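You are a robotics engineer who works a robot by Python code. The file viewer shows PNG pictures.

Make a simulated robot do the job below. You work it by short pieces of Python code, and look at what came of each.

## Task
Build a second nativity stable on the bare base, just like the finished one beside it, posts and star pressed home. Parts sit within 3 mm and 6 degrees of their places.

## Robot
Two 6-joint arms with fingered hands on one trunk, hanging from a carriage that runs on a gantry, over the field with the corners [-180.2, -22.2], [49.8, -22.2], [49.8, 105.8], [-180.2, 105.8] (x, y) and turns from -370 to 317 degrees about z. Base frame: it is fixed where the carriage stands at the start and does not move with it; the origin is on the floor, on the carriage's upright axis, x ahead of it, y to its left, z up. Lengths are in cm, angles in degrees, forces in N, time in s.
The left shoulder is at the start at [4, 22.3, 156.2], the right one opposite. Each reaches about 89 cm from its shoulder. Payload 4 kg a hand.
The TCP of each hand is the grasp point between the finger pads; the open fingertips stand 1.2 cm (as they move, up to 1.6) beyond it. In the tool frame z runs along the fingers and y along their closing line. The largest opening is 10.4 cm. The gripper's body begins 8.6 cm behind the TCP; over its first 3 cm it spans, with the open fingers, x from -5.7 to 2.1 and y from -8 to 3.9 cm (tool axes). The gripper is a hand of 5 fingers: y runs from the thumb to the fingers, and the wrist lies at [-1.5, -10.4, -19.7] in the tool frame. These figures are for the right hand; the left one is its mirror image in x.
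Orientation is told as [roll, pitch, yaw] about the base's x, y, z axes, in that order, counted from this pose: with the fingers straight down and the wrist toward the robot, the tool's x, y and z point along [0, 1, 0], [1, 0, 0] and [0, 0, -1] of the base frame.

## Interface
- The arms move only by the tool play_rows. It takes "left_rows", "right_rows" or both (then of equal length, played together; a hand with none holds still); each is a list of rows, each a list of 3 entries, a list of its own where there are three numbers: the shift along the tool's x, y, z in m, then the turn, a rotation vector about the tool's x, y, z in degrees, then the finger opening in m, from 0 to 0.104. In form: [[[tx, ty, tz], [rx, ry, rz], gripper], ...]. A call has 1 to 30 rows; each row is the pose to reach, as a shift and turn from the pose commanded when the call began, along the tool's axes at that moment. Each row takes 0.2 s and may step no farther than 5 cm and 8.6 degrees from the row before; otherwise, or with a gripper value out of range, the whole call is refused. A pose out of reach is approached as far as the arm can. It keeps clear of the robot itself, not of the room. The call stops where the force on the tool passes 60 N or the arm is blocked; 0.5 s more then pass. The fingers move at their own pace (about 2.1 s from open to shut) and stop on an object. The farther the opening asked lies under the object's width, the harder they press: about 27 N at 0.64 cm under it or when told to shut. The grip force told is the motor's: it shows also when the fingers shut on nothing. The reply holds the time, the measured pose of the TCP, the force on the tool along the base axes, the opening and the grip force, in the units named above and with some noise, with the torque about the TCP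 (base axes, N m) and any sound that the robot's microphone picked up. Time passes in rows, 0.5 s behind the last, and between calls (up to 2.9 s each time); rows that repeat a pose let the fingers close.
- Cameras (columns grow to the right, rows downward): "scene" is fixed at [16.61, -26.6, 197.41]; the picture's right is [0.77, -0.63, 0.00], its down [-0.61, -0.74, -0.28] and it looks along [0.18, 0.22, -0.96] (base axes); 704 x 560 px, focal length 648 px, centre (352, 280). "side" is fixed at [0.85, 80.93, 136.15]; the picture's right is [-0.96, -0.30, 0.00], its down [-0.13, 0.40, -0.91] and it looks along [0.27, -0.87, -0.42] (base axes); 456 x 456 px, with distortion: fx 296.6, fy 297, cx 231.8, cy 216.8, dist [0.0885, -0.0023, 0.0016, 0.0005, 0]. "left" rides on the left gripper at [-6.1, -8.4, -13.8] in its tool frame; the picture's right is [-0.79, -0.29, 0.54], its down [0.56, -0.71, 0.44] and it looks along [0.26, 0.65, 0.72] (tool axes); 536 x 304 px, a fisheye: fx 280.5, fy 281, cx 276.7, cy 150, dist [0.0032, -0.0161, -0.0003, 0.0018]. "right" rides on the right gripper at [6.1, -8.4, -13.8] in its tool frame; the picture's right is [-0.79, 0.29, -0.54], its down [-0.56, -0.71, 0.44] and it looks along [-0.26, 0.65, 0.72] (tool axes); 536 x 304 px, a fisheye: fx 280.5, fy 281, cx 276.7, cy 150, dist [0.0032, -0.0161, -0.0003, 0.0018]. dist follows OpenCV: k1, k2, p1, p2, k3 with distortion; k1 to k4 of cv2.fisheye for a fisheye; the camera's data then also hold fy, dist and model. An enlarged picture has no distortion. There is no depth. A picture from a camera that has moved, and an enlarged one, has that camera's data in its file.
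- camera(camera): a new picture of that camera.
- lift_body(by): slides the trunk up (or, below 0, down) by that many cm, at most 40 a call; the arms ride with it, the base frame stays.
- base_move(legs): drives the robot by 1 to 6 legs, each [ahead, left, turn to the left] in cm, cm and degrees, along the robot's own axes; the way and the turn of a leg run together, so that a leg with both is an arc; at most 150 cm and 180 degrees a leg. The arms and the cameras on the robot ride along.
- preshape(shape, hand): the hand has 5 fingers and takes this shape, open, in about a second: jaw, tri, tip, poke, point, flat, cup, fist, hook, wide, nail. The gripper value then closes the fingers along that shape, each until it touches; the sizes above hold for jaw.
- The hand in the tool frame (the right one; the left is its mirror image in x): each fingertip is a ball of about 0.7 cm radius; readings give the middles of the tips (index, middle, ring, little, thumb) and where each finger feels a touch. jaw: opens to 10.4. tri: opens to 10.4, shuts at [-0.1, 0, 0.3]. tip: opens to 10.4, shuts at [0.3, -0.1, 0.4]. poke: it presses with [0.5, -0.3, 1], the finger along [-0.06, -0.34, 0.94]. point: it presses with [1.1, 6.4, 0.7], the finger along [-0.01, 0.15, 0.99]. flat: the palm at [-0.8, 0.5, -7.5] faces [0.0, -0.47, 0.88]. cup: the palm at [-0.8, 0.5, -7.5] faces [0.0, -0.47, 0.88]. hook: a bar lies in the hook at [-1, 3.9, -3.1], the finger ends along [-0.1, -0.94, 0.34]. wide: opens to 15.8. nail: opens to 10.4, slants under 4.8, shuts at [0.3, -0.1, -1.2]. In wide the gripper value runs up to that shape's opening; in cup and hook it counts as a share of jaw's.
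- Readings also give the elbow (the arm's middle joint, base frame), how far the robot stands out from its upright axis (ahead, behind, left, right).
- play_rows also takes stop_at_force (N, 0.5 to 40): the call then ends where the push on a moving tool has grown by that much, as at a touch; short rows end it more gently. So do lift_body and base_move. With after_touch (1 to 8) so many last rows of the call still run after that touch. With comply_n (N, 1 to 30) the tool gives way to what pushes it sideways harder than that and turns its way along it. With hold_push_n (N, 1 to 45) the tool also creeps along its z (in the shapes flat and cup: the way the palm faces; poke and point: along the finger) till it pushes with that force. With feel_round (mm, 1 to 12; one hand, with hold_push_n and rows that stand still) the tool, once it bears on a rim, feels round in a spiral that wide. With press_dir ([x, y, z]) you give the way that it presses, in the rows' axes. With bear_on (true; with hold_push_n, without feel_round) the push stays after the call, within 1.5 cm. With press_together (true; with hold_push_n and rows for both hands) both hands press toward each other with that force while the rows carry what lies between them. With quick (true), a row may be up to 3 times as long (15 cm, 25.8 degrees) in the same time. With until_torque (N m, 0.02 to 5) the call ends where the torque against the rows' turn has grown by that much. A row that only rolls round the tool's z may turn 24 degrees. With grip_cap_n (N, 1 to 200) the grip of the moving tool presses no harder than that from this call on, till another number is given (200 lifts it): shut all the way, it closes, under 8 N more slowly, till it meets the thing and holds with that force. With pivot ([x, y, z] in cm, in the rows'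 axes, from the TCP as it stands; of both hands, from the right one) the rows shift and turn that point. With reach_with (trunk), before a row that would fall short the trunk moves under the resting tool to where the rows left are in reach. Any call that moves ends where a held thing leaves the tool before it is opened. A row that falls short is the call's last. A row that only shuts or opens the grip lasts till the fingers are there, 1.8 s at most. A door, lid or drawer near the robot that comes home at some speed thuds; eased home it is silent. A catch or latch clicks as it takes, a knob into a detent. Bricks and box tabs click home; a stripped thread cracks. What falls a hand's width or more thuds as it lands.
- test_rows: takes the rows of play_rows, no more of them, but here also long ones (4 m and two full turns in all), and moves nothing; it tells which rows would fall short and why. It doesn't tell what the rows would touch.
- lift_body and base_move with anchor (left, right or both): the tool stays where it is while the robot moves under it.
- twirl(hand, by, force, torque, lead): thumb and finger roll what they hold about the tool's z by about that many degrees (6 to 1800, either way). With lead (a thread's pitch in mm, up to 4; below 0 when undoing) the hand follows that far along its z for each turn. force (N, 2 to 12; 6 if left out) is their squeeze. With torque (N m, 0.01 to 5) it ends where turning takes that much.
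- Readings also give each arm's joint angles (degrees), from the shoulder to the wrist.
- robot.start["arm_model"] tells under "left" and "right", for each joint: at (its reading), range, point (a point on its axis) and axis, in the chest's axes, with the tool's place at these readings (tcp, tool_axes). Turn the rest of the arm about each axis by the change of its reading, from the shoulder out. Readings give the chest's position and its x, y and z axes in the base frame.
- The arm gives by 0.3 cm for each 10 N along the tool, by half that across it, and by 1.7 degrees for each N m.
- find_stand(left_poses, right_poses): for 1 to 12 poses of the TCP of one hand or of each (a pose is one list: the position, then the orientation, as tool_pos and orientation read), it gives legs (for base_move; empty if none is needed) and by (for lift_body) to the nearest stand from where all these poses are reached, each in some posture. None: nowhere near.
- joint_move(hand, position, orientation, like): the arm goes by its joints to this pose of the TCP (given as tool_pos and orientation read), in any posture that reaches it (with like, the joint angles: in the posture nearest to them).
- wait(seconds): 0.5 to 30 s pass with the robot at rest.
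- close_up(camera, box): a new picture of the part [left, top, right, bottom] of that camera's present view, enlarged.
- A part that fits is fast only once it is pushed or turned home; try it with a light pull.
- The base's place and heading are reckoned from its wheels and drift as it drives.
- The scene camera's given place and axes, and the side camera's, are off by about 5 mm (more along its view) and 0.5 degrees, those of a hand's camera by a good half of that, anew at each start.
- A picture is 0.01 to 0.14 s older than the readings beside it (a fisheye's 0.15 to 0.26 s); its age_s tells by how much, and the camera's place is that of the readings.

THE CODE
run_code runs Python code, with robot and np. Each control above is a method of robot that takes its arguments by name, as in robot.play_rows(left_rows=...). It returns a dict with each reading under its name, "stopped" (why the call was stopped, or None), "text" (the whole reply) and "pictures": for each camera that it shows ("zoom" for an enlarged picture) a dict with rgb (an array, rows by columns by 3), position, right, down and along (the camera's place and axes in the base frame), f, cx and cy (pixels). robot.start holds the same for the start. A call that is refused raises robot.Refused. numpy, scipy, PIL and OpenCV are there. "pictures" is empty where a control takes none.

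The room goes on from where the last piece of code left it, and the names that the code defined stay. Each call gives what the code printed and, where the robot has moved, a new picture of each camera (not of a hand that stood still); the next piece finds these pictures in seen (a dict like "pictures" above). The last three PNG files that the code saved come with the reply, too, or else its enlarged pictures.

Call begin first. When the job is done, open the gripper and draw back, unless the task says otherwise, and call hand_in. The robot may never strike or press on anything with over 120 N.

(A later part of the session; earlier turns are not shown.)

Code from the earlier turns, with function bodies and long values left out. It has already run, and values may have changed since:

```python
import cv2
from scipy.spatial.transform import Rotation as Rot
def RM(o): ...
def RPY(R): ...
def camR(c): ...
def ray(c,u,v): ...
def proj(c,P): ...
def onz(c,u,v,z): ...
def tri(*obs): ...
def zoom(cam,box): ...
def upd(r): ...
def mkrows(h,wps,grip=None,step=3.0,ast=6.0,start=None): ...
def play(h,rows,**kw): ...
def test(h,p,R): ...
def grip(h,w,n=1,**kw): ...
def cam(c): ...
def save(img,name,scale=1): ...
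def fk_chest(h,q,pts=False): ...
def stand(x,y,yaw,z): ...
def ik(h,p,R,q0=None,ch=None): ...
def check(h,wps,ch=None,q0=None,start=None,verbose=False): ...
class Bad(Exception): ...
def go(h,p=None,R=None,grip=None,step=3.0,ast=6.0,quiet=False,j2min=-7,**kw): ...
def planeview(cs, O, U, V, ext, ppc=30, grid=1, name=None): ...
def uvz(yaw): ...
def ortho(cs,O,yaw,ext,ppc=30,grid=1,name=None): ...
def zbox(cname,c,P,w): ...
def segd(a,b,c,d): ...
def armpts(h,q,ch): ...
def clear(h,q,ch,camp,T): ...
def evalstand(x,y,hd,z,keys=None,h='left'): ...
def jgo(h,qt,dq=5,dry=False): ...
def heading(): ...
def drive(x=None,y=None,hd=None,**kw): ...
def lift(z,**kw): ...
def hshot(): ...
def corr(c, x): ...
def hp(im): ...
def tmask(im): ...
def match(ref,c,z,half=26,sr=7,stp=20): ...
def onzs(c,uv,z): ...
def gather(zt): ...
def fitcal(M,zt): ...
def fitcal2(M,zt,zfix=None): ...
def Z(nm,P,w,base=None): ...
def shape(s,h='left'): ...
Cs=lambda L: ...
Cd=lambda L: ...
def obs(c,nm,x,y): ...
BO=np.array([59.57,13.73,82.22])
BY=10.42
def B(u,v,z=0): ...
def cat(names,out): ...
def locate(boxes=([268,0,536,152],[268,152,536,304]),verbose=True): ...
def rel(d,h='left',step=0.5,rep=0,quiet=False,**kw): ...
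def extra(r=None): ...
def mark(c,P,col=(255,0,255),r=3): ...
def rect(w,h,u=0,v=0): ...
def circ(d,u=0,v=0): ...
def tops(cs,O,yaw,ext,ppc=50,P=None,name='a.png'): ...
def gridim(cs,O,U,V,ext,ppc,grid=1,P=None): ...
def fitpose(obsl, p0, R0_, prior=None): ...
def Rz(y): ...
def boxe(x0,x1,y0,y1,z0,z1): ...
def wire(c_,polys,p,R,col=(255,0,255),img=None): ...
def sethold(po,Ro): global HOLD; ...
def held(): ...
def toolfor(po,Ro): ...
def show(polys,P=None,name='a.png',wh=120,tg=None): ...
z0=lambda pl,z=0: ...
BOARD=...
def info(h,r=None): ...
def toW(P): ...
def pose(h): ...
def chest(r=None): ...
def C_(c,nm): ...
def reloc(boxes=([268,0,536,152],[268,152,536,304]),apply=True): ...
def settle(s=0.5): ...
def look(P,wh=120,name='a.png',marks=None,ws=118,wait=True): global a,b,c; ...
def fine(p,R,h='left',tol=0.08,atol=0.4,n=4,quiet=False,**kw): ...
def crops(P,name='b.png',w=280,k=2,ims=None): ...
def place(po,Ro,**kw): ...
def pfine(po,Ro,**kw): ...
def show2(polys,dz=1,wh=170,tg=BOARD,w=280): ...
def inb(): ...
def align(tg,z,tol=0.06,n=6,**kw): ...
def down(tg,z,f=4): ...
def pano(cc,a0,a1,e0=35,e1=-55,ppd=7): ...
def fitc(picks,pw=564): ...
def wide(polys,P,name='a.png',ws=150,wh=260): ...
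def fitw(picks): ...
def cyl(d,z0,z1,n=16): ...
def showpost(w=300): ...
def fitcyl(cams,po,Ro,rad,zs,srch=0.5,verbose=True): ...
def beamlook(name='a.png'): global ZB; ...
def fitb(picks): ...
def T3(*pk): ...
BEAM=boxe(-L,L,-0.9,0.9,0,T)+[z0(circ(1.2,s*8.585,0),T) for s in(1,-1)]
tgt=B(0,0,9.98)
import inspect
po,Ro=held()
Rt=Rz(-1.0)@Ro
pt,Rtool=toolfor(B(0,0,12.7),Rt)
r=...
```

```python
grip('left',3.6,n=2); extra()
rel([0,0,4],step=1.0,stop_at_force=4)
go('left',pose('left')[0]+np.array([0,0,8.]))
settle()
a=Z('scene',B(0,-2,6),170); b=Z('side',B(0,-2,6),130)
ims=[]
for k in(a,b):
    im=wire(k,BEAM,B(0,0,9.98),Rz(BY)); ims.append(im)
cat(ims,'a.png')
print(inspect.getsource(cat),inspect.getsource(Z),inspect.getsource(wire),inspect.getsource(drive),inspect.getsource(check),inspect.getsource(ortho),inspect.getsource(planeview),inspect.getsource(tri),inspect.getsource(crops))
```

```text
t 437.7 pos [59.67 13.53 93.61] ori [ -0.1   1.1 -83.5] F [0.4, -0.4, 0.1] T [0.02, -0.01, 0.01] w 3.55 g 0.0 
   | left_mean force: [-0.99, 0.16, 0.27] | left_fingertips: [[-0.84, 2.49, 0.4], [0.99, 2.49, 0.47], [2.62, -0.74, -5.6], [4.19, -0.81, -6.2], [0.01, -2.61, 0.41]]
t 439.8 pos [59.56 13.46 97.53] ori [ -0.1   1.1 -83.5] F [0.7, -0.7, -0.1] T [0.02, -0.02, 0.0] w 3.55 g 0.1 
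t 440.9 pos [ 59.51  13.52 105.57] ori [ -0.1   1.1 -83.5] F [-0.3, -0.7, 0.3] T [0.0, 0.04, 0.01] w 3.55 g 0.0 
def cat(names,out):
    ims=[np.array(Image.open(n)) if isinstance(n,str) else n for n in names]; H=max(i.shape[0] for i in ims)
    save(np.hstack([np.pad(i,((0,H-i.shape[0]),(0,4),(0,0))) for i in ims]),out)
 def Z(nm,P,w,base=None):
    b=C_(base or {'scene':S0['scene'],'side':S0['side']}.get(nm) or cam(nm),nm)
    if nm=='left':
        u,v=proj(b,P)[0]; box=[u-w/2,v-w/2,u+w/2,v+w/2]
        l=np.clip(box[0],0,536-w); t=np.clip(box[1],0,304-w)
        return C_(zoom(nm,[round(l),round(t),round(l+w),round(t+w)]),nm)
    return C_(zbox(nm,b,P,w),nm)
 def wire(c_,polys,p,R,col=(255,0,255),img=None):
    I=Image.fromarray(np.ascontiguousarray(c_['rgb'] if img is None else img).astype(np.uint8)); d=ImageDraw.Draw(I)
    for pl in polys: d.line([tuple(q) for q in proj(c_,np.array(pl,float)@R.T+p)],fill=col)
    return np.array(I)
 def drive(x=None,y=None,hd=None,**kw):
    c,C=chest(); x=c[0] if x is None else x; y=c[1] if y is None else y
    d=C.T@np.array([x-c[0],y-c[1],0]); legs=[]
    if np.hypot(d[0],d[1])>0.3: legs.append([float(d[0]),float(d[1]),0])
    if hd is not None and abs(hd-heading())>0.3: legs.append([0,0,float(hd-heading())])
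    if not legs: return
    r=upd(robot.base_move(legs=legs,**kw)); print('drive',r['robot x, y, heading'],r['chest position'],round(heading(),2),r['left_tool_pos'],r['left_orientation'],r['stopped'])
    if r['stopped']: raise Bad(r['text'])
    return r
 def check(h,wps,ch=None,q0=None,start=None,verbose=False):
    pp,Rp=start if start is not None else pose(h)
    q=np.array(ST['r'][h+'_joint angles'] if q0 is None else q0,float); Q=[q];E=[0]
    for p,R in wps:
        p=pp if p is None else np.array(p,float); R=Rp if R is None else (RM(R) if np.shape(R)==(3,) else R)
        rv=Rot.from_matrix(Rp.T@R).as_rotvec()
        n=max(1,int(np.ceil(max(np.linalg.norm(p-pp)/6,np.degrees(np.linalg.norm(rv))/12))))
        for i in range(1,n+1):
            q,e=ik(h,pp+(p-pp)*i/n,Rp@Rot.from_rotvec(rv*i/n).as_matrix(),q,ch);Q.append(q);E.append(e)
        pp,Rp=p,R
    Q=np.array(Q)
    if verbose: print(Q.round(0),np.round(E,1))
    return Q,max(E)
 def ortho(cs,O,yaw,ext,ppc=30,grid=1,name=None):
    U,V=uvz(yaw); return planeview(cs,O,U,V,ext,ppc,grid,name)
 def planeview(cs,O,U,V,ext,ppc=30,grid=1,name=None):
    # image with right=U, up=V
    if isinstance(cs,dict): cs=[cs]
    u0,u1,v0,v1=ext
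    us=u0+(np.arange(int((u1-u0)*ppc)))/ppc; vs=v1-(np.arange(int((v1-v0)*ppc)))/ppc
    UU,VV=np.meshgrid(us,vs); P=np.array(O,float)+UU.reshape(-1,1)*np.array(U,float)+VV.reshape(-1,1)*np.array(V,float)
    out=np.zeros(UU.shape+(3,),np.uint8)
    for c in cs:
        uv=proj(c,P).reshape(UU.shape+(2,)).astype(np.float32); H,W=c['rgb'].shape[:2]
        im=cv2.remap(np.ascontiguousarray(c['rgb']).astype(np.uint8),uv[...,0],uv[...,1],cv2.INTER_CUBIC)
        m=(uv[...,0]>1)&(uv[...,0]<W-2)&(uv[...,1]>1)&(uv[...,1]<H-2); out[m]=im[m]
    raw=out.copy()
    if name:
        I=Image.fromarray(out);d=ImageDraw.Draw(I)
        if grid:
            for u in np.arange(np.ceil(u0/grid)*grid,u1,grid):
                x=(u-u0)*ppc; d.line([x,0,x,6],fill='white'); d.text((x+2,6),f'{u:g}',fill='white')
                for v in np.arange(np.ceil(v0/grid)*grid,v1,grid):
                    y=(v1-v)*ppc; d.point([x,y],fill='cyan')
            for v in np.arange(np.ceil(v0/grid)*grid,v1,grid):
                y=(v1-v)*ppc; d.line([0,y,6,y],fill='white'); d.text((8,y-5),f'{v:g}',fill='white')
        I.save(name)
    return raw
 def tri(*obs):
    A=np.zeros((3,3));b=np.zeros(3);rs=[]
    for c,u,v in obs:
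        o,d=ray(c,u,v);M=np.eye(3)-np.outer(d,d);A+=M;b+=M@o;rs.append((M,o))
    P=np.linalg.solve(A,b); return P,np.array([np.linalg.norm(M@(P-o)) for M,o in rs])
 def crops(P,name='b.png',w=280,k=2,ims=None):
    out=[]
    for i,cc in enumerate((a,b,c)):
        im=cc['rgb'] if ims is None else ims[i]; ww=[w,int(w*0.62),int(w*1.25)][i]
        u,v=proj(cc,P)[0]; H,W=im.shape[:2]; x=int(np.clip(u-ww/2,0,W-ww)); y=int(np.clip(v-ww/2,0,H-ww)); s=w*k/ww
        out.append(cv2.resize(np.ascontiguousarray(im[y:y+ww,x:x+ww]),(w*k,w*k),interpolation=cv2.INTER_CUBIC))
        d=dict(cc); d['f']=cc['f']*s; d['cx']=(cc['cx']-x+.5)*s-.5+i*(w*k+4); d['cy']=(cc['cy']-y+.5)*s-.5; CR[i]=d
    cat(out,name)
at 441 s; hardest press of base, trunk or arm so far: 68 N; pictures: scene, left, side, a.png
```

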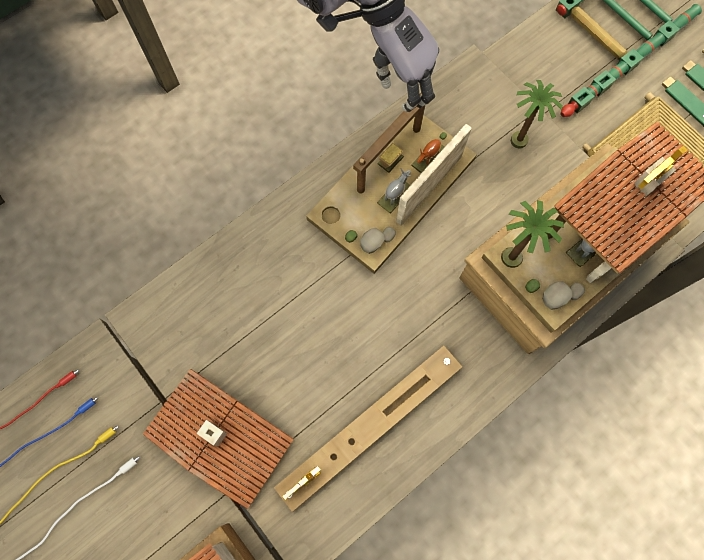

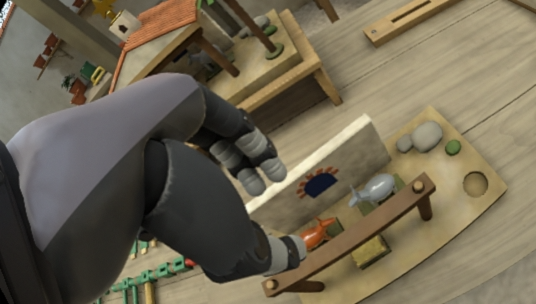

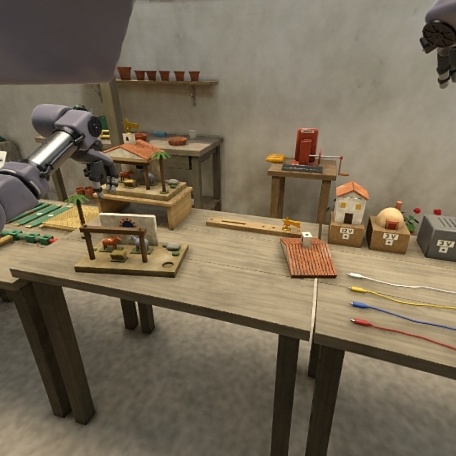

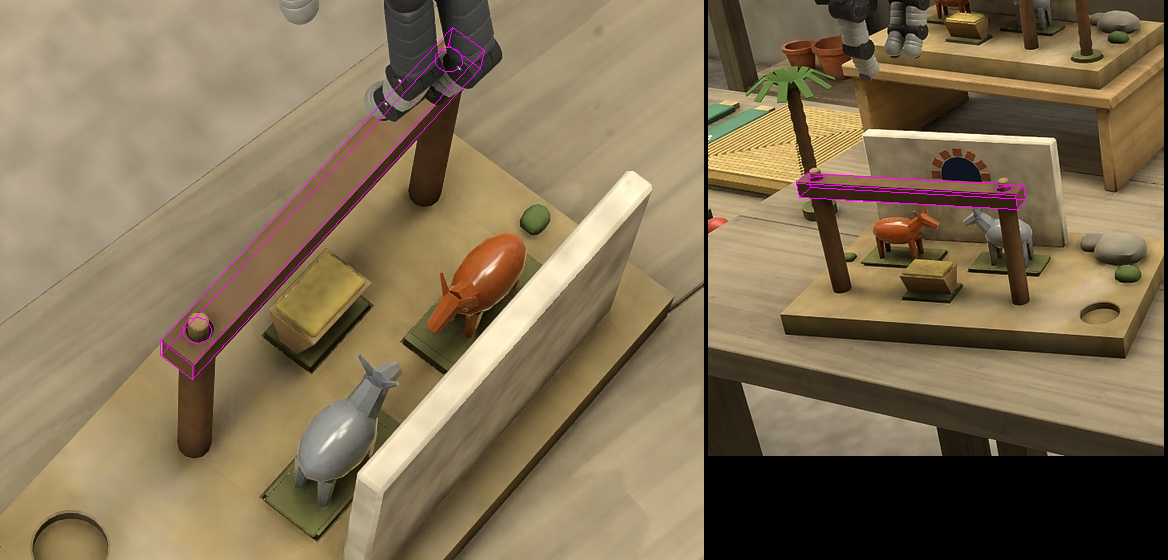

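```python
ra=Z('scene',np.array([70,-21,103.]),250); rb=Z('side',np.array([70,-21,105.]),100)
save(cv2.resize(ra['rgb'],None,fx=1.6,fy=1.6,interpolation=cv2.INTER_CUBIC),'a.png')
save(cv2.resize(rb['rgb'],None,fx=2,fy=2,interpolation=cv2.INTER_CUBIC),'b.png')
rc=Z('left',np.array([72,-18,106.]),200)
save(cv2.resize(rc['rgb'],None,fx=2,fy=2,interpolation=cv2.INTER_CUBIC),'c.png')
print(ra['rgb'].shape,rb['rgb'].shape,rc['rgb'].shape); print(BOARD)
```

```text
(560, 704, 3) (456, 456, 3) (536, 536, 3)
[[(-2.345, -1.955, 0), (2.345, -1.955, 0), (2.345, 1.1549999999999998, 0), (-2.345, 1.1549999999999998, 0), (-2.345, -1.955, 0)], [(-8.74, -7.55, 0), (-1.6400000000000006, -7.55, 0), (-1.6400000000000006, -4.03, 0), (-8.74, -4.03, 0), (-8.74, -7.55, 0)], [(1.6400000000000006, -7.55, 0), (8.74, -7.55, 0), (8.74, -4.03, 0), (1.6400000000000006, -4.03, 0), (1.6400000000000006, -7.55, 0)], [(-5.125, -10.63, 0), (5.125, -10.63, 0), (5.125, -9.37, 0), (-5.125, -9.37, 0), (-5.125, -10.63, 0)], [(np.float64(-14.47), np.float64(1.02), 0), (np.float64(-14.504778642470153), np.float64(1.3731134828491922), 0), (np.float64(-14.607778046154571), np.float64(1.7126570125808125), 0), (np.float64(-14.775040001732394), np.float64(2.02558212176548), 0), (np.float64(-15.00013672605235), np.float64(2.299863273947651), 0), (np.float64(-15.274417878234521), np.float64(2.524959998267607), 0), (np.float64(-15.587342987419188), np.float64(2.6922219538454293), 0), (np.float64(-15.926886517150809), np.float64(2.7952213575298472), 0), (np.float64(-16.28), np.float64(2.83), 0), (np.float64(-16.633113482849193), np.float64(2.7952213575298472), 0), (np.float64(-16.972657012580814), np.float64(2.6922219538454293), 0), (np.float64(-17.28558212176548), np.float64(2.524959998267607), 0), (np.float64(-17.559863273947652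), np.float64(2.2998632739476514), 0), (np.float64(-17.78495999826761), np.float64(2.02558212176548), 0), (np.float64(-17.95222195384543), np.float64(1.7126570125808127), 0), (np.float64(-18.05522135752985), np.float64(1.3731134828491929), 0), (np.float64(-18.09), np.float64(1.0200000000000002), 0), (np.float64(-18.05522135752985), np.float64(0.6668865171508076), 0), (np.float64(-17.95222195384543), np.float64(0.32734298741918766), 0), (np.float64(-17.78495999826761), np.float64(0.014417878234520343), 0), (np.float64(-17.559863273947652), np.float64(-0.25986327394765096), 0), (np.float64(-17.28558212176548), np.float64(-0.48495999826760694), 0), (np.float64(-16.972657012580814), np.float64(-0.6522219538454286), 0), (np.float64(-16.633113482849193), np.float64(-0.755221357529847), 0), (np.float64(-16.28), np.float64(-0.79), 0), (np.float64(-15.926886517150809), np.float64(-0.7552213575298472), 0), (np.float64(-15.587342987419188), np.float64(-0.6522219538454288), 0), (np.float64(-15.274417878234521), np.float64(-0.4849599982676074), 0), (np.float64(-15.00013672605235), np.float64(-0.2598632739476514), 0), (np.float64(-14.775040001732394), np.float64(0.01441787823452012), 0), (np.float64(-14.607778046154573), np.float64(0.32734298741918644), 0), (np.float64(-14.504778642470153), np.float64(0.666886517150807), 0), (np.float64(-14.47), np.float64(1.0199999999999996), 0)], [(np.float64(-8.03), np.float64(0.0), 0), (np.float64(-8.04076024297419), np.float64(0.10925058032903183), 0), (np.float64(-8.07262746179368), np.float64(0.21430272212445028), 0), (np.float64(-8.124377017110575), np.float64(0.31111933049097723), 0), (np.float64(-8.194020202535533), np.float64(0.3959797974644666), 0), (np.float64(-8.278880669509023), np.float64(0.4656229828894254), 0), (np.float64(-8.375697277875549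), np.float64(0.5173725382063207), 0), (np.float64(-8.480749419670968), np.float64(0.5492397570258091), 0), (np.float64(-8.59), np.float64(0.56), 0), (np.float64(-8.699250580329032), np.float64(0.5492397570258091), 0), (np.float64(-8.80430272212445), np.float64(0.5173725382063207), 0), (np.float64(-8.901119330490976), np.float64(0.4656229828894255), 0), (np.float64(-8.985979797464466), np.float64(0.39597979746446665), 0), (np.float64(-9.055622982889425), np.float64(0.31111933049097723), 0), (np.float64(-9.10737253820632), np.float64(0.21430272212445037), 0), (np.float64(-9.139239757025809), np.float64(0.10925058032903204), 0), (np.float64(-9.15), np.float64(6.858022075225179e-17), 0), (np.float64(-9.139239757025809), np.float64(-0.10925058032903188), 0), (np.float64(-9.10737253820632), np.float64(-0.21430272212445023), 0), (np.float64(-9.055622982889425), np.float64(-0.3111193304909771), 0), (np.float64(-8.985979797464466), np.float64(-0.3959797974644666), 0), (np.float64(-8.901119330490976), np.float64(-0.4656229828894254), 0), (np.float64(-8.80430272212445), np.float64(-0.5173725382063205), 0), (np.float64(-8.699250580329032), np.float64(-0.5492397570258091), 0), (np.float64(-8.59), np.float64(-0.56), 0), (np.float64(-8.480749419670968), np.float64(-0.5492397570258091), 0), (np.float64(-8.375697277875549), np.float64(-0.5173725382063206), 0), (np.float64(-8.278880669509023), np.float64(-0.4656229828894255), 0), (np.float64(-8.194020202535533), np.float64(-0.39597979746446677), 0), (np.float64(-8.124377017110575), np.float64(-0.31111933049097723), 0), (np.float64(-8.07262746179368), np.float64(-0.21430272212445065), 0), (np.float64(-8.04076024297419), np.float64(-0.1092505803290321), 0), (np.float64(-8.03), np.float64(-1.3716044150450358e-16), 0)], [(np.float64(9.15), np.float64(0.0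), 0), (np.float64(9.139239757025809), np.float64(0.10925058032903183), 0), (np.float64(9.10737253820632), np.float64(0.21430272212445028), 0), (np.float64(9.055622982889425), np.float64(0.31111933049097723), 0), (np.float64(8.985979797464466), np.float64(0.3959797974644666), 0), (np.float64(8.901119330490976), np.float64(0.4656229828894254), 0), (np.float64(8.80430272212445), np.float64(0.5173725382063207), 0), (np.float64(8.699250580329032), np.float64(0.5492397570258091), 0), (np.float64(8.59), np.float64(0.56), 0), (np.float64(8.480749419670968), np.float64(0.5492397570258091), 0), (np.float64(8.375697277875549), np.float64(0.5173725382063207), 0), (np.float64(8.278880669509023), np.float64(0.4656229828894255), 0), (np.float64(8.194020202535533), np.float64(0.39597979746446665), 0), (np.float64(8.124377017110575), np.float64(0.31111933049097723), 0), (np.float64(8.07262746179368), np.float64(0.21430272212445037), 0), (np.float64(8.04076024297419), np.float64(0.10925058032903204), 0), (np.float64(8.03), np.float64(6.858022075225179e-17), 0), (np.float64(8.04076024297419), np.float64(-0.10925058032903188), 0), (np.float64(8.07262746179368), np.float64(-0.21430272212445023), 0), (np.float64(8.124377017110575), np.float64(-0.3111193304909771), 0), (np.float64(8.194020202535533), np.float64(-0.3959797974644666), 0), (np.float64(8.278880669509023), np.float64(-0.4656229828894254), 0), (np.float64(8.375697277875549), np.float64(-0.5173725382063205), 0), (np.float64(8.480749419670968), np.float64(-0.5492397570258091), 0), (np.float64(8.59), np.float64(-0.56), 0), (np.float64(8.699250580329032), np.float64(-0.5492397570258091), 0), (np.float64(8.80430272212445), np.float64(-0.5173725382063206), 0), (np.float64(8.901119330490976), np.float64(-0.4656229828894255), 0), (np.float64(8.985979797464466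), np.float64(-0.39597979746446677), 0), (np.float64(9.055622982889425), np.float64(-0.31111933049097723), 0), (np.float64(9.10737253820632), np.float64(-0.21430272212445065), 0), (np.float64(9.139239757025809), np.float64(-0.1092505803290321), 0), (np.float64(9.15), np.float64(-1.3716044150450358e-16), 0)]]
at 441 s; hardest press of base, trunk or arm so far: 68 N; pictures: a.png, b.png, c.png
```

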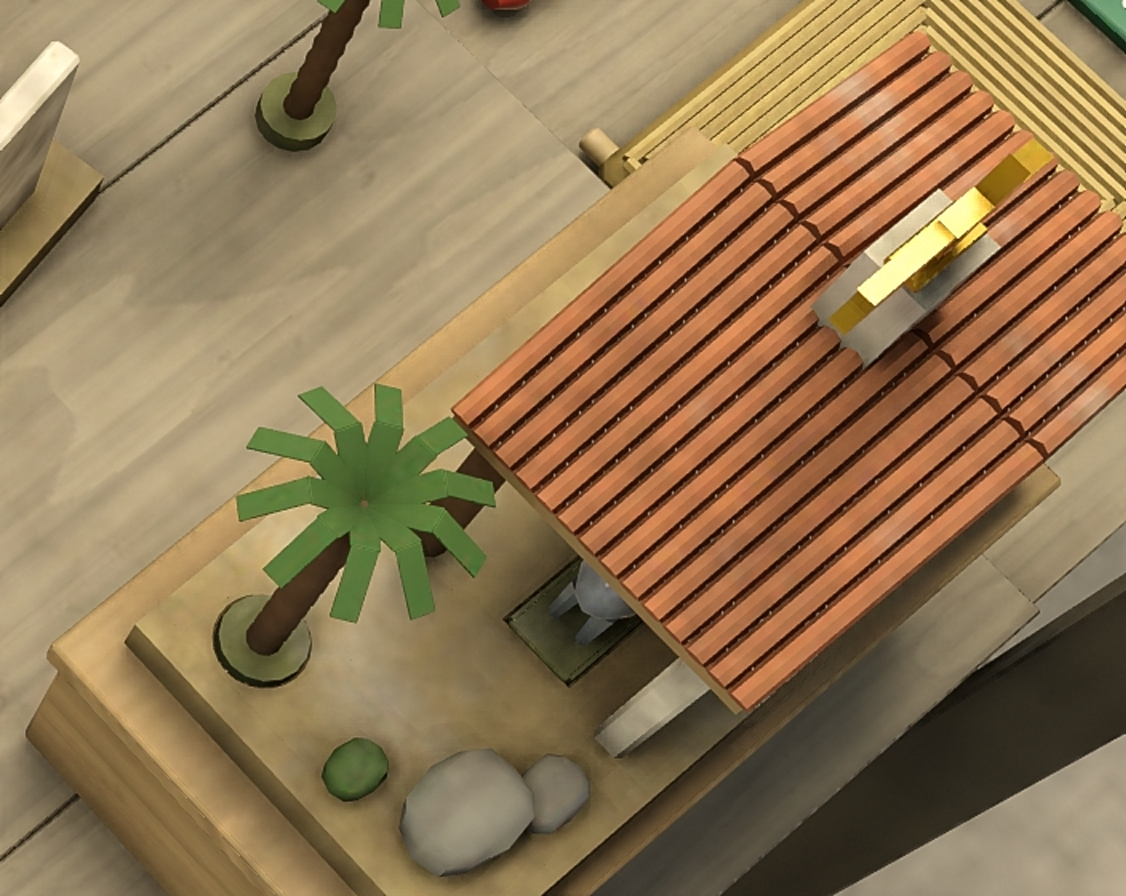

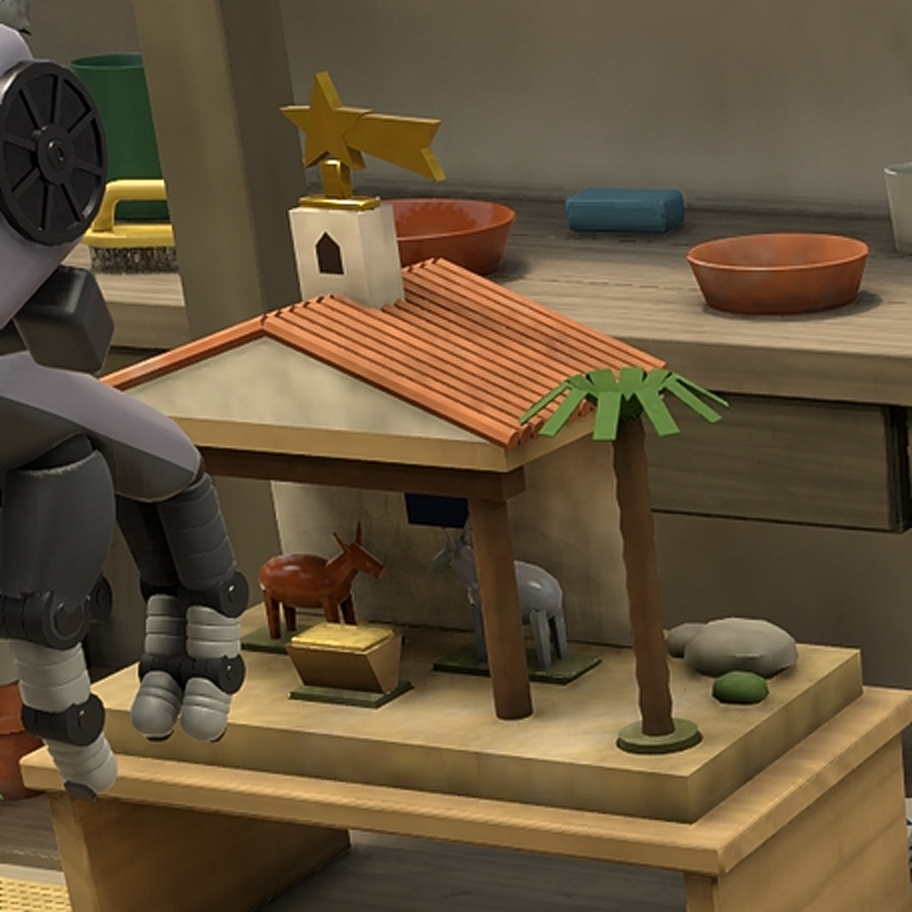

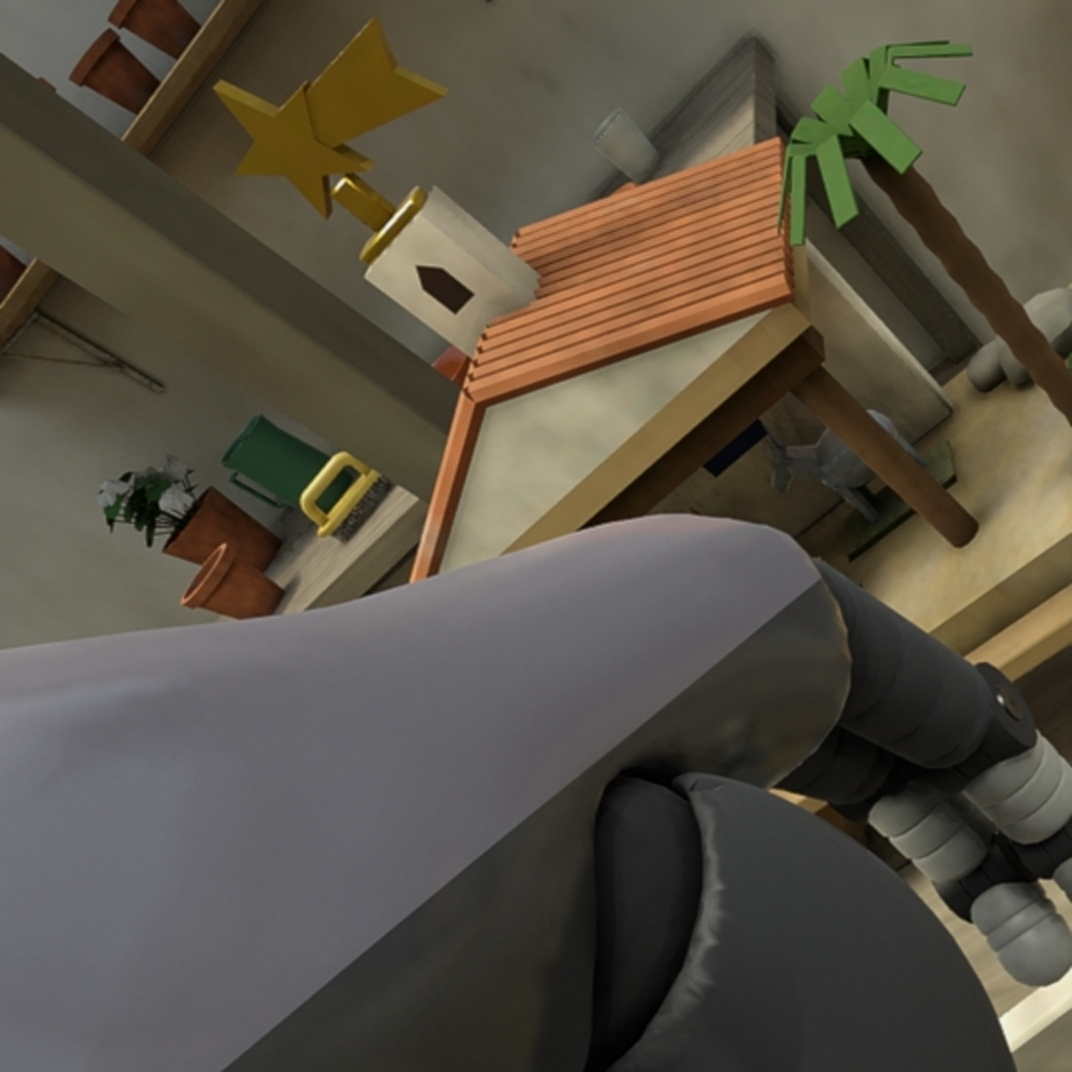

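```python
def sc(c_,k):
    d=dict(c_); d['rgb']=cv2.resize(c_['rgb'],None,fx=k,fy=k,interpolation=cv2.INTER_CUBIC); d['f']=c_['f']*k; d['cx']=(c_['cx']+.5)*k-.5; d['cy']=(c_['cy']+.5)*k-.5; return d
RA,RB,RC=sc(ra,1.6),sc(rb,2),sc(rc,2)
pts={'board fl':[(RA,135,626),(RB,688,777)],
'deck fl bot':[(RB,508,471),(RC,810,322)],
'deck fl top':[(RA,452,412),(RB,505,446),(RC,790,303)],
'ridge f':[(RA,740,158),(RB,266,315),(RC,467,395)],
'ridge b':[(RA,1045,448),(RB,437,259),(RC,515,235)],
'tower f+':[(RA,942,190),(RB,290,210),(RC,364,274)],
'beam fb':[(RB,503,499),(RC,824,362)],
'palm top':[(RA,364,504),(RB,622,385),(RC,850,100)],
'tile bl':[(RA,742,706),(RB,665,364),(RC,780,138)],
}
for k,v in pts.items():
    P,e=tri(*v); print(k,P.round(2),e.round(2))
# own board corners
ob=Z('scene',B(-3,-3,0),220); OB=sc(ob,1.6); save(OB['rgb'],'a.png')
tb=Z('scene',np.array([2.75,-7.6,84.]),170); TB=sc(tb,1.6); save(TB['rgb'],'b.png')
ts=Z('side',np.array([2.75,-7.6,84.]),76); TS=sc(ts,2); save(TS['rgb'],'c.png')
```

```text
board fl [ 56.04 -14.03  94.15] [0.01 0.01]
deck fl bot [ 64.92 -17.2  105.66] [0.01 0.01]
deck fl top [ 64.69 -16.79 106.74] [0.12 0.12 0.14]
ridge f [ 75.58 -16.91 111.44] [0.02 0.19 0.18]
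ridge b [ 75.76 -30.09 111.42] [0.06 0.08 0.11]
tower f+ [ 77.27 -22.07 114.93] [0.02 0.02 0.03]
beam fb [ 65.81 -17.88 104.13] [0.09 0.09]
palm top [ 58.99 -17.52 109.55] [0.32 0.27 0.07]
tile bl [ 64.38 -30.11 107.3 ] [0.08 0.06 0.04]
at 441 s; hardest press of base, trunk or arm so far: 68 N; pictures: a.png, b.png, c.png
```

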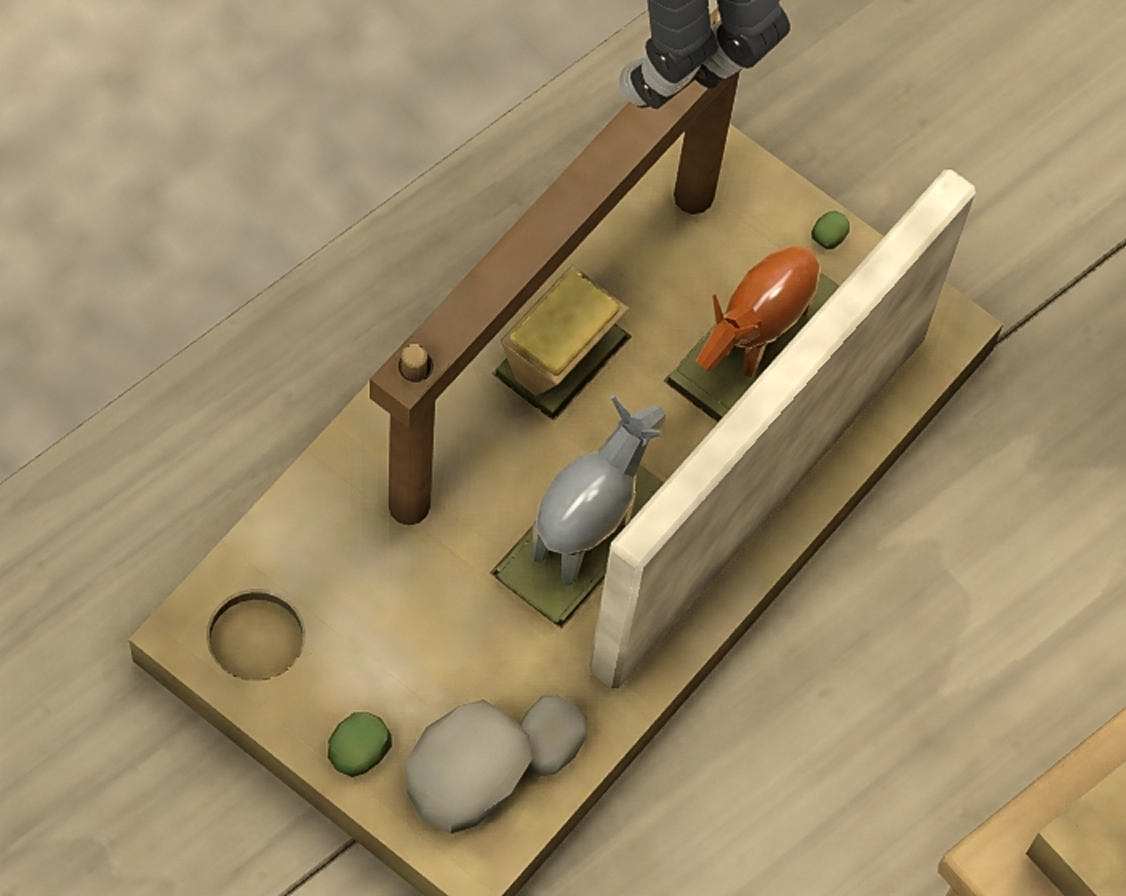

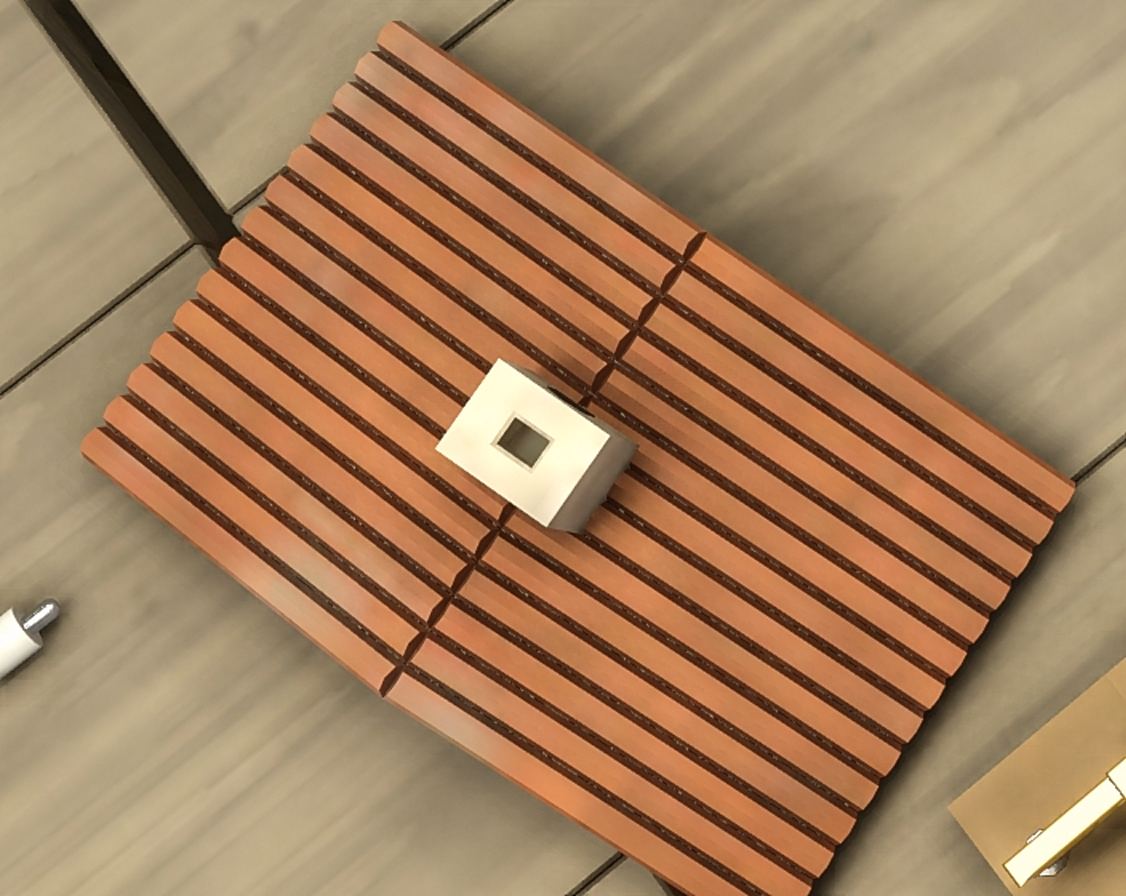

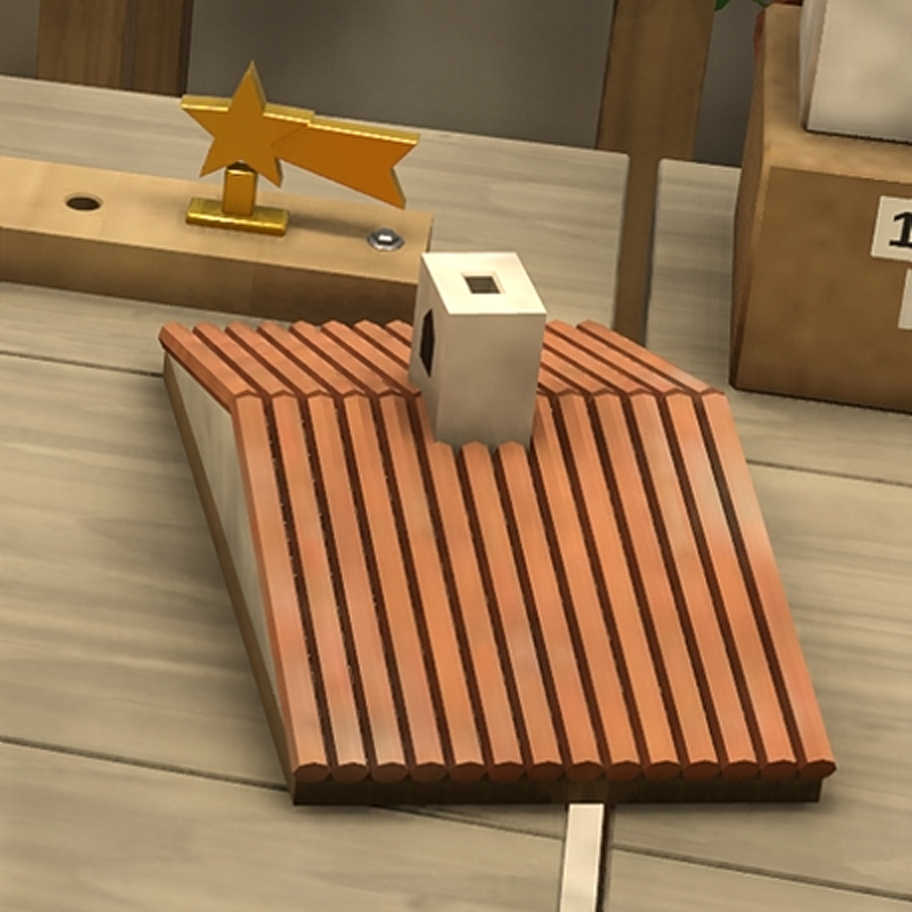

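```python
pts={'A':[(TB,499,359),(TS,441,313)],'B':[(TB,610,435),(TS,422,253)],'C':[(TB,550,528),(TS,517,253)],'D':[(TB,436,449),(TS,546,313)],
'sA':[(TB,517,412),(TS,469,293)],'sB':[(TB,553,438),(TS,463,274)],'sC':[(TB,531,468),(TS,496,274)],'sD':[(TB,491,442),(TS,502,293)],
'rf':[(TB,706,233),(TS,234,397)],'rb':[(TB,383,696),(TS,724,395)],'tile nf':[(TB,398,20),(TS,294,769)],'tile nb':[(TB,81,452),(TS,836,768)],'tile ff':[(TB,1075,483),(TS,160,335)]}
Q={}
for k,v in pts.items():
    P,e=tri(*v); Q[k]=P; print(k,P.round(2),e.round(2))
Q['dnf']=onz(TS,296,804,80.05); Q['dnb']=onz(TS,819,802,80.05); Q['dff']=onz(TS,164,376,80.05)
ctr=np.mean([Q[k] for k in 'ABCD'],0); dv=Q['rf']-Q['rb']; print(ctr,np.degrees(np.arctan2(dv[1],dv[0])), np.degrees(np.arctan2(*(Q['tile nf']-Q['tile ff'])[[1,0]]))-90)
ry=np.degrees(np.arctan2(dv[1],dv[0]))-90
for k in Q: print(k,(Rz(ry).T@(Q[k]-np.array([ctr[0],ctr[1],80.05]))).round(2))
print('board corners',[(Rz(BY).T@(onz(OB,u,v,BO[2])-BO)).round(2) for u,v in[(130,641),(1002,326)]])
print('ref board', onz(RB,860,650,94.15), onz(RA,135,626,94.15), onz(RB,688,777,94.15),onz(RA,263,637,94.5), onz(RB,514,712,94.15), onz(RB,400,753,94.15))
```

```text
A [ 3.54 -5.78 89.19] [0.09 0.09]
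B [ 4.46 -9.01 89.2 ] [0.04 0.04]
C [ 1.99 -9.86 89.15] [0.06 0.06]
D [ 0.98 -6.57 89.18] [0.02 0.02]
sA [ 3.03 -7.11 89.18] [0.02 0.02]
sB [ 3.31 -8.17 89.16] [0.06 0.06]
sC [ 2.46 -8.41 89.17] [0.07 0.07]
sD [ 2.15 -7.29 89.22] [0.01 0.01]
rf [ 8.92 -5.87 85.64] [0.06 0.06]
rb [-4.02 -9.95 85.61] [0.02 0.02]
tile nf [ 5.61  4.81 81.41] [0.01 0.01]
tile nb [-7.42  0.78 81.39] [0.01 0.01]
tile ff [ 12.27 -16.39  81.33] [0.04 0.04]
[ 2.74 -7.81 89.18] 17.489855317789107 17.439173655105634
A [-1.69  1.37  9.14]
B [1.66 1.28 9.15]
C [ 1.74 -1.34  9.1 ]
D [-1.71 -1.31  9.13]
sA [-0.58  0.48  9.13]
sB [0.52 0.43 9.11]
sC [ 0.5  -0.45  9.12]
sD [-0.67 -0.41  9.17]
rf [0.01 6.48 5.59]
rb [ 0.01 -7.09  5.56]
tile nf [-11.17   6.53   1.36]
tile nb [-11.25  -7.12   1.34]
tile ff [11.06  6.51  1.28]
dnf [-10.8    6.28   0.  ]
dnb [-10.85  -7.02   0.  ]
dff [10.76  6.3   0.  ]
board corners [array([-19.5 ,   4.42,   0.  ]), array([ 11.82, -12.51,   0.  ])]
ref board [ 56.15 -31.12  94.15] [ 56.04 -14.04  94.15] [ 56.05 -14.03  94.15] [ 59.28 -17.41  94.5 ] [ 67.25 -18.91  94.15] [ 69.2  -13.01  94.15]
at 441 s; hardest press of base, trunk or arm so far: 68 N; pictures: none, as the robot has not moved
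```

```python
def bx(u0,u1,v0,v1,z0_,z1):
    r=lambda z:[(u0,v0,z),(u1,v0,z),(u1,v1,z),(u0,v1,z),(u0,v0,z)]
    return [r(z0_),r(z1)]+[[(u,v,z0_),(u,v,z1)] for u in(u0,u1) for v in(v0,v1)]
ROOF=bx(-10.8,10.8,-7.02,6.3,0,1.0)+bx(-1.7,1.7,-1.33,1.33,5.0,9.13)+bx(-.56,.56,-.44,.44,9.12,9.13)+[[(-11.15,6.5,1.35),(0,6.5,5.58),(11.15,6.5,1.35),(11.15,-7.1,1.35),(0,-7.1,5.58),(-11.15,-7.1,1.35),(-11.15,6.5,1.35)],[(0,6.5,5.58),(0,-7.1,5.58)]]
RP=np.array([2.74,-7.81,80.05]); RY=17.46-90
obsB=[(RA,(-19.5,4.42,0),135,626),(RB,(-19.5,4.42,0),688,777),(RB,(-19.5,-12.53,0),860,650),(RB,(-9.95,.9,9.98),503,499),(RB,(-9.95,-.9,9.98),524,490),(RC,(-9.95,.9,9.98),824,362)]
obsR=[(RB,(-10.8,6.3,0),508,471),(RC,(-10.8,6.3,0),810,322),(RA,(0,6.5,5.58),738,155),(RB,(0,6.5,5.58),264,316),(RC,(0,6.5,5.58),467,395),(RA,(0,-7.1,5.58),1047,454),(RA,(1.7,1.33,9.13),942,190),(RB,(1.7,1.33,9.13),290,210),(RC,(1.7,1.33,9.13),364,274),(RB,(-1.7,-1.33,9.13),393,203),(RC,(-1.7,-1.33,9.13),433,186),(RA,(-11.15,6.5,1.35),452,410),(RA,(-11.15,-7.1,1.35),742,708)]
pr,Rr=fitpose(obsR,np.array([75.6,-23.4,105.7]),np.eye(3))
yr=Rot.from_matrix(Rr).as_euler('xyz',degrees=True)[2]
po_=pr+Rz(yr)@np.array([0,5.05,-11.4])
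BASE=bx(-19.5,11.82,-12.53,4.42,-2.17,0)+BOARD+[[tuple(np.array(q)+[0,0,9.98]) for q in l] for l in BEAM]+[[tuple(np.array(q)+[s*8.59,0,0]) for q in l] for s in(-1,1) for l in cyl(1.6,0,9.98)]
for k,n in((RA,'a.png'),(RB,'b.png'),(RC,'c.png')):
    im=wire(k,ROOF,pr,Rz(yr)); im=wire(k,BASE,po_,Rz(yr),(0,255,255),im); save(im,n)
print(po_,yr)
```

```text
fit res [0.08 0.03 0.04 0.18 0.13 0.1  0.11 0.06 0.02 0.09 0.19 0.07 0.16]
obj [ 75.63 -23.19 105.79] [ 0.7 -0.5  0.2]
[ 75.62 -18.14  94.39] 0.16569931245855923
at 441 s; hardest press of base, trunk or arm so far: 68 N; pictures: a.png, b.png, c.png
```

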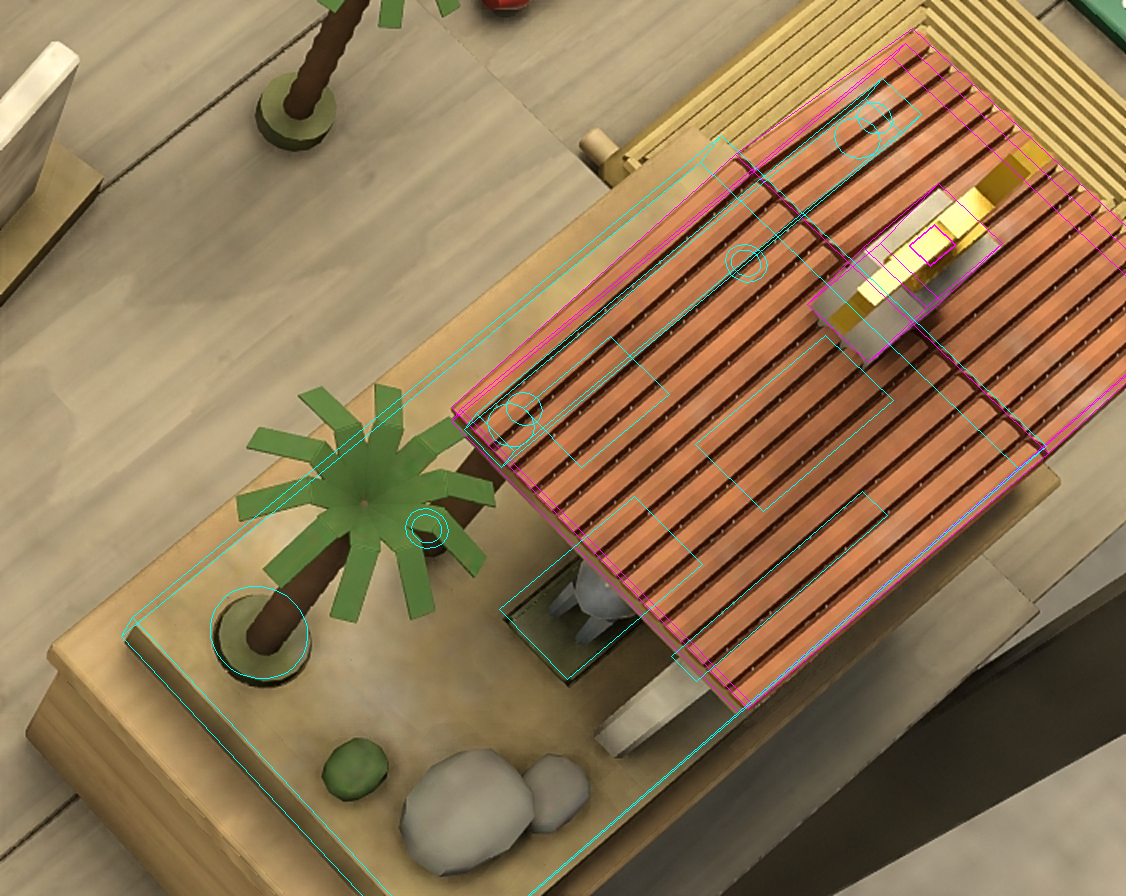

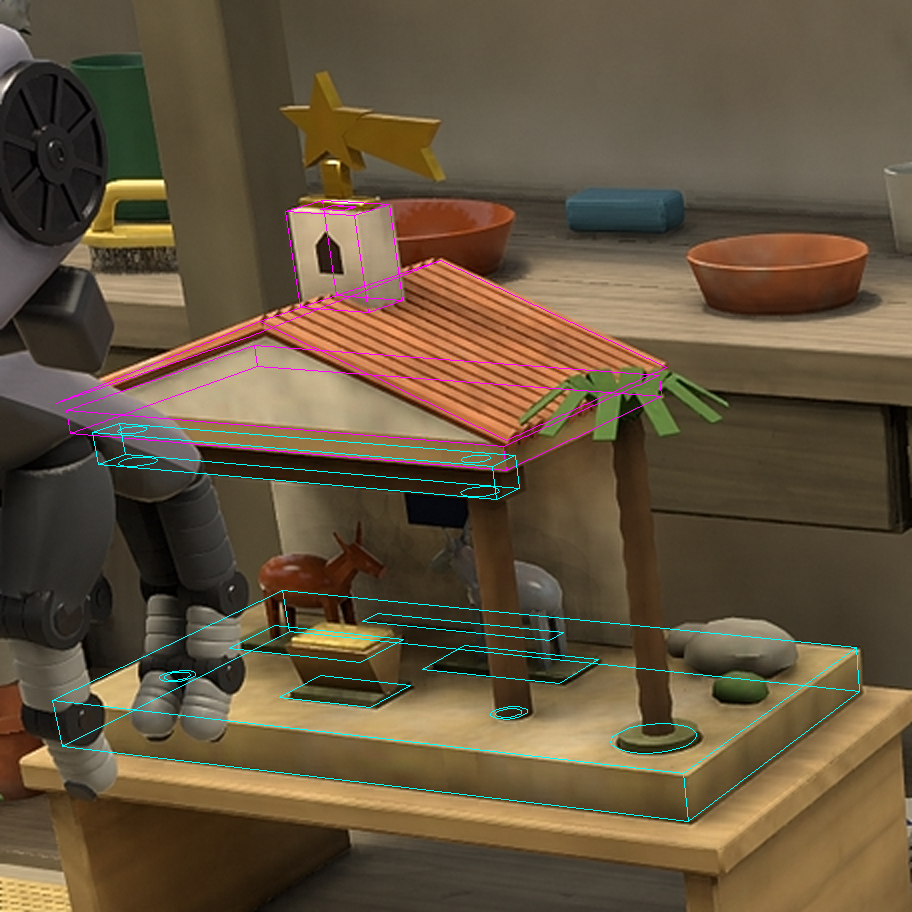

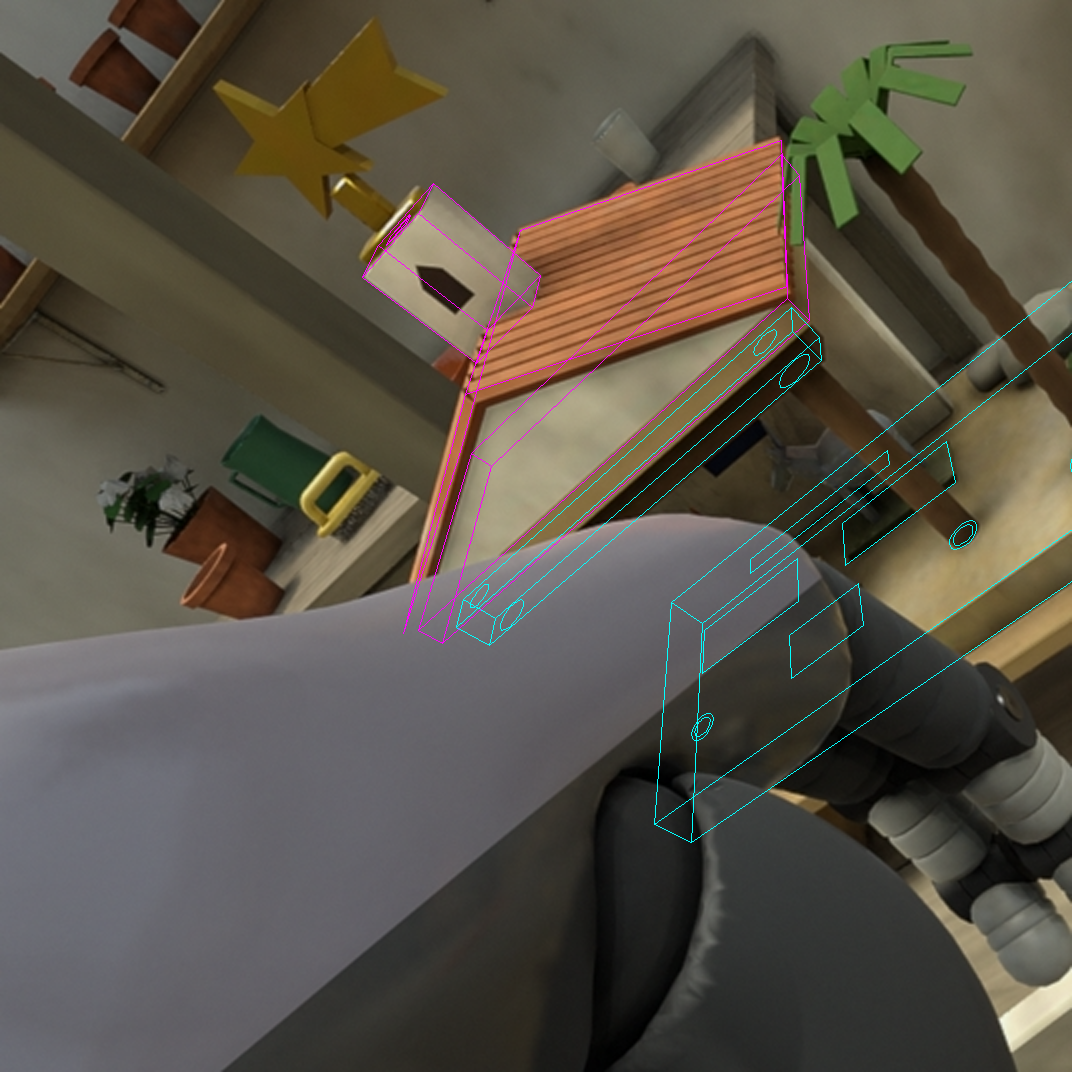

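```python
r1=Z('scene',np.array([63,-22,94.3]),118); r2=Z('scene',np.array([75.6,-23.3,113]),118); r3=Z('scene',np.array([65,-23.3,107]),118)
O=np.array([75.6,-18.35,0])
ortho([r1],O+[0,0,94.25],0.2,(-21,-5,-13.5,5.5),ppc=45,name='a.png')
i1=ortho([r2],O+[0,0,94.25+20.53],0.2,(-3,3,-13.5,5.5),ppc=45,name='t1.png')
i2=ortho([r2],O+[0,0,94.25+16.98],0.2,(-3,3,-13.5,5.5),ppc=45,name='t2.png')
i3=ortho([r3],O+[0,0,94.25+12.75],0.2,(-14,-8,-13.5,5.5),ppc=45,name='t3.png')
cat(['t1.png','t2.png','t3.png'],'b.png')
O2=RP.copy()-Rz(RY)@np.array([0,-5,0])
ortho([tb],O2+[0,0,9.13],RY,(-3,3,-13.5,5.5),ppc=45,name='t1.png')
ortho([tb],O2+[0,0,5.58],RY,(-3,3,-13.5,5.5),ppc=45,name='t2.png')
ortho([tb],O2+[0,0,1.35],RY,(-14,-8,-13.5,5.5),ppc=45,name='t3.png')
cat(['t1.png','t2.png','t3.png'],'c.png')
```

```text
at 441 s; hardest press of base, trunk or arm so far: 68 N; pictures: t2.png, t3.png, c.png
```

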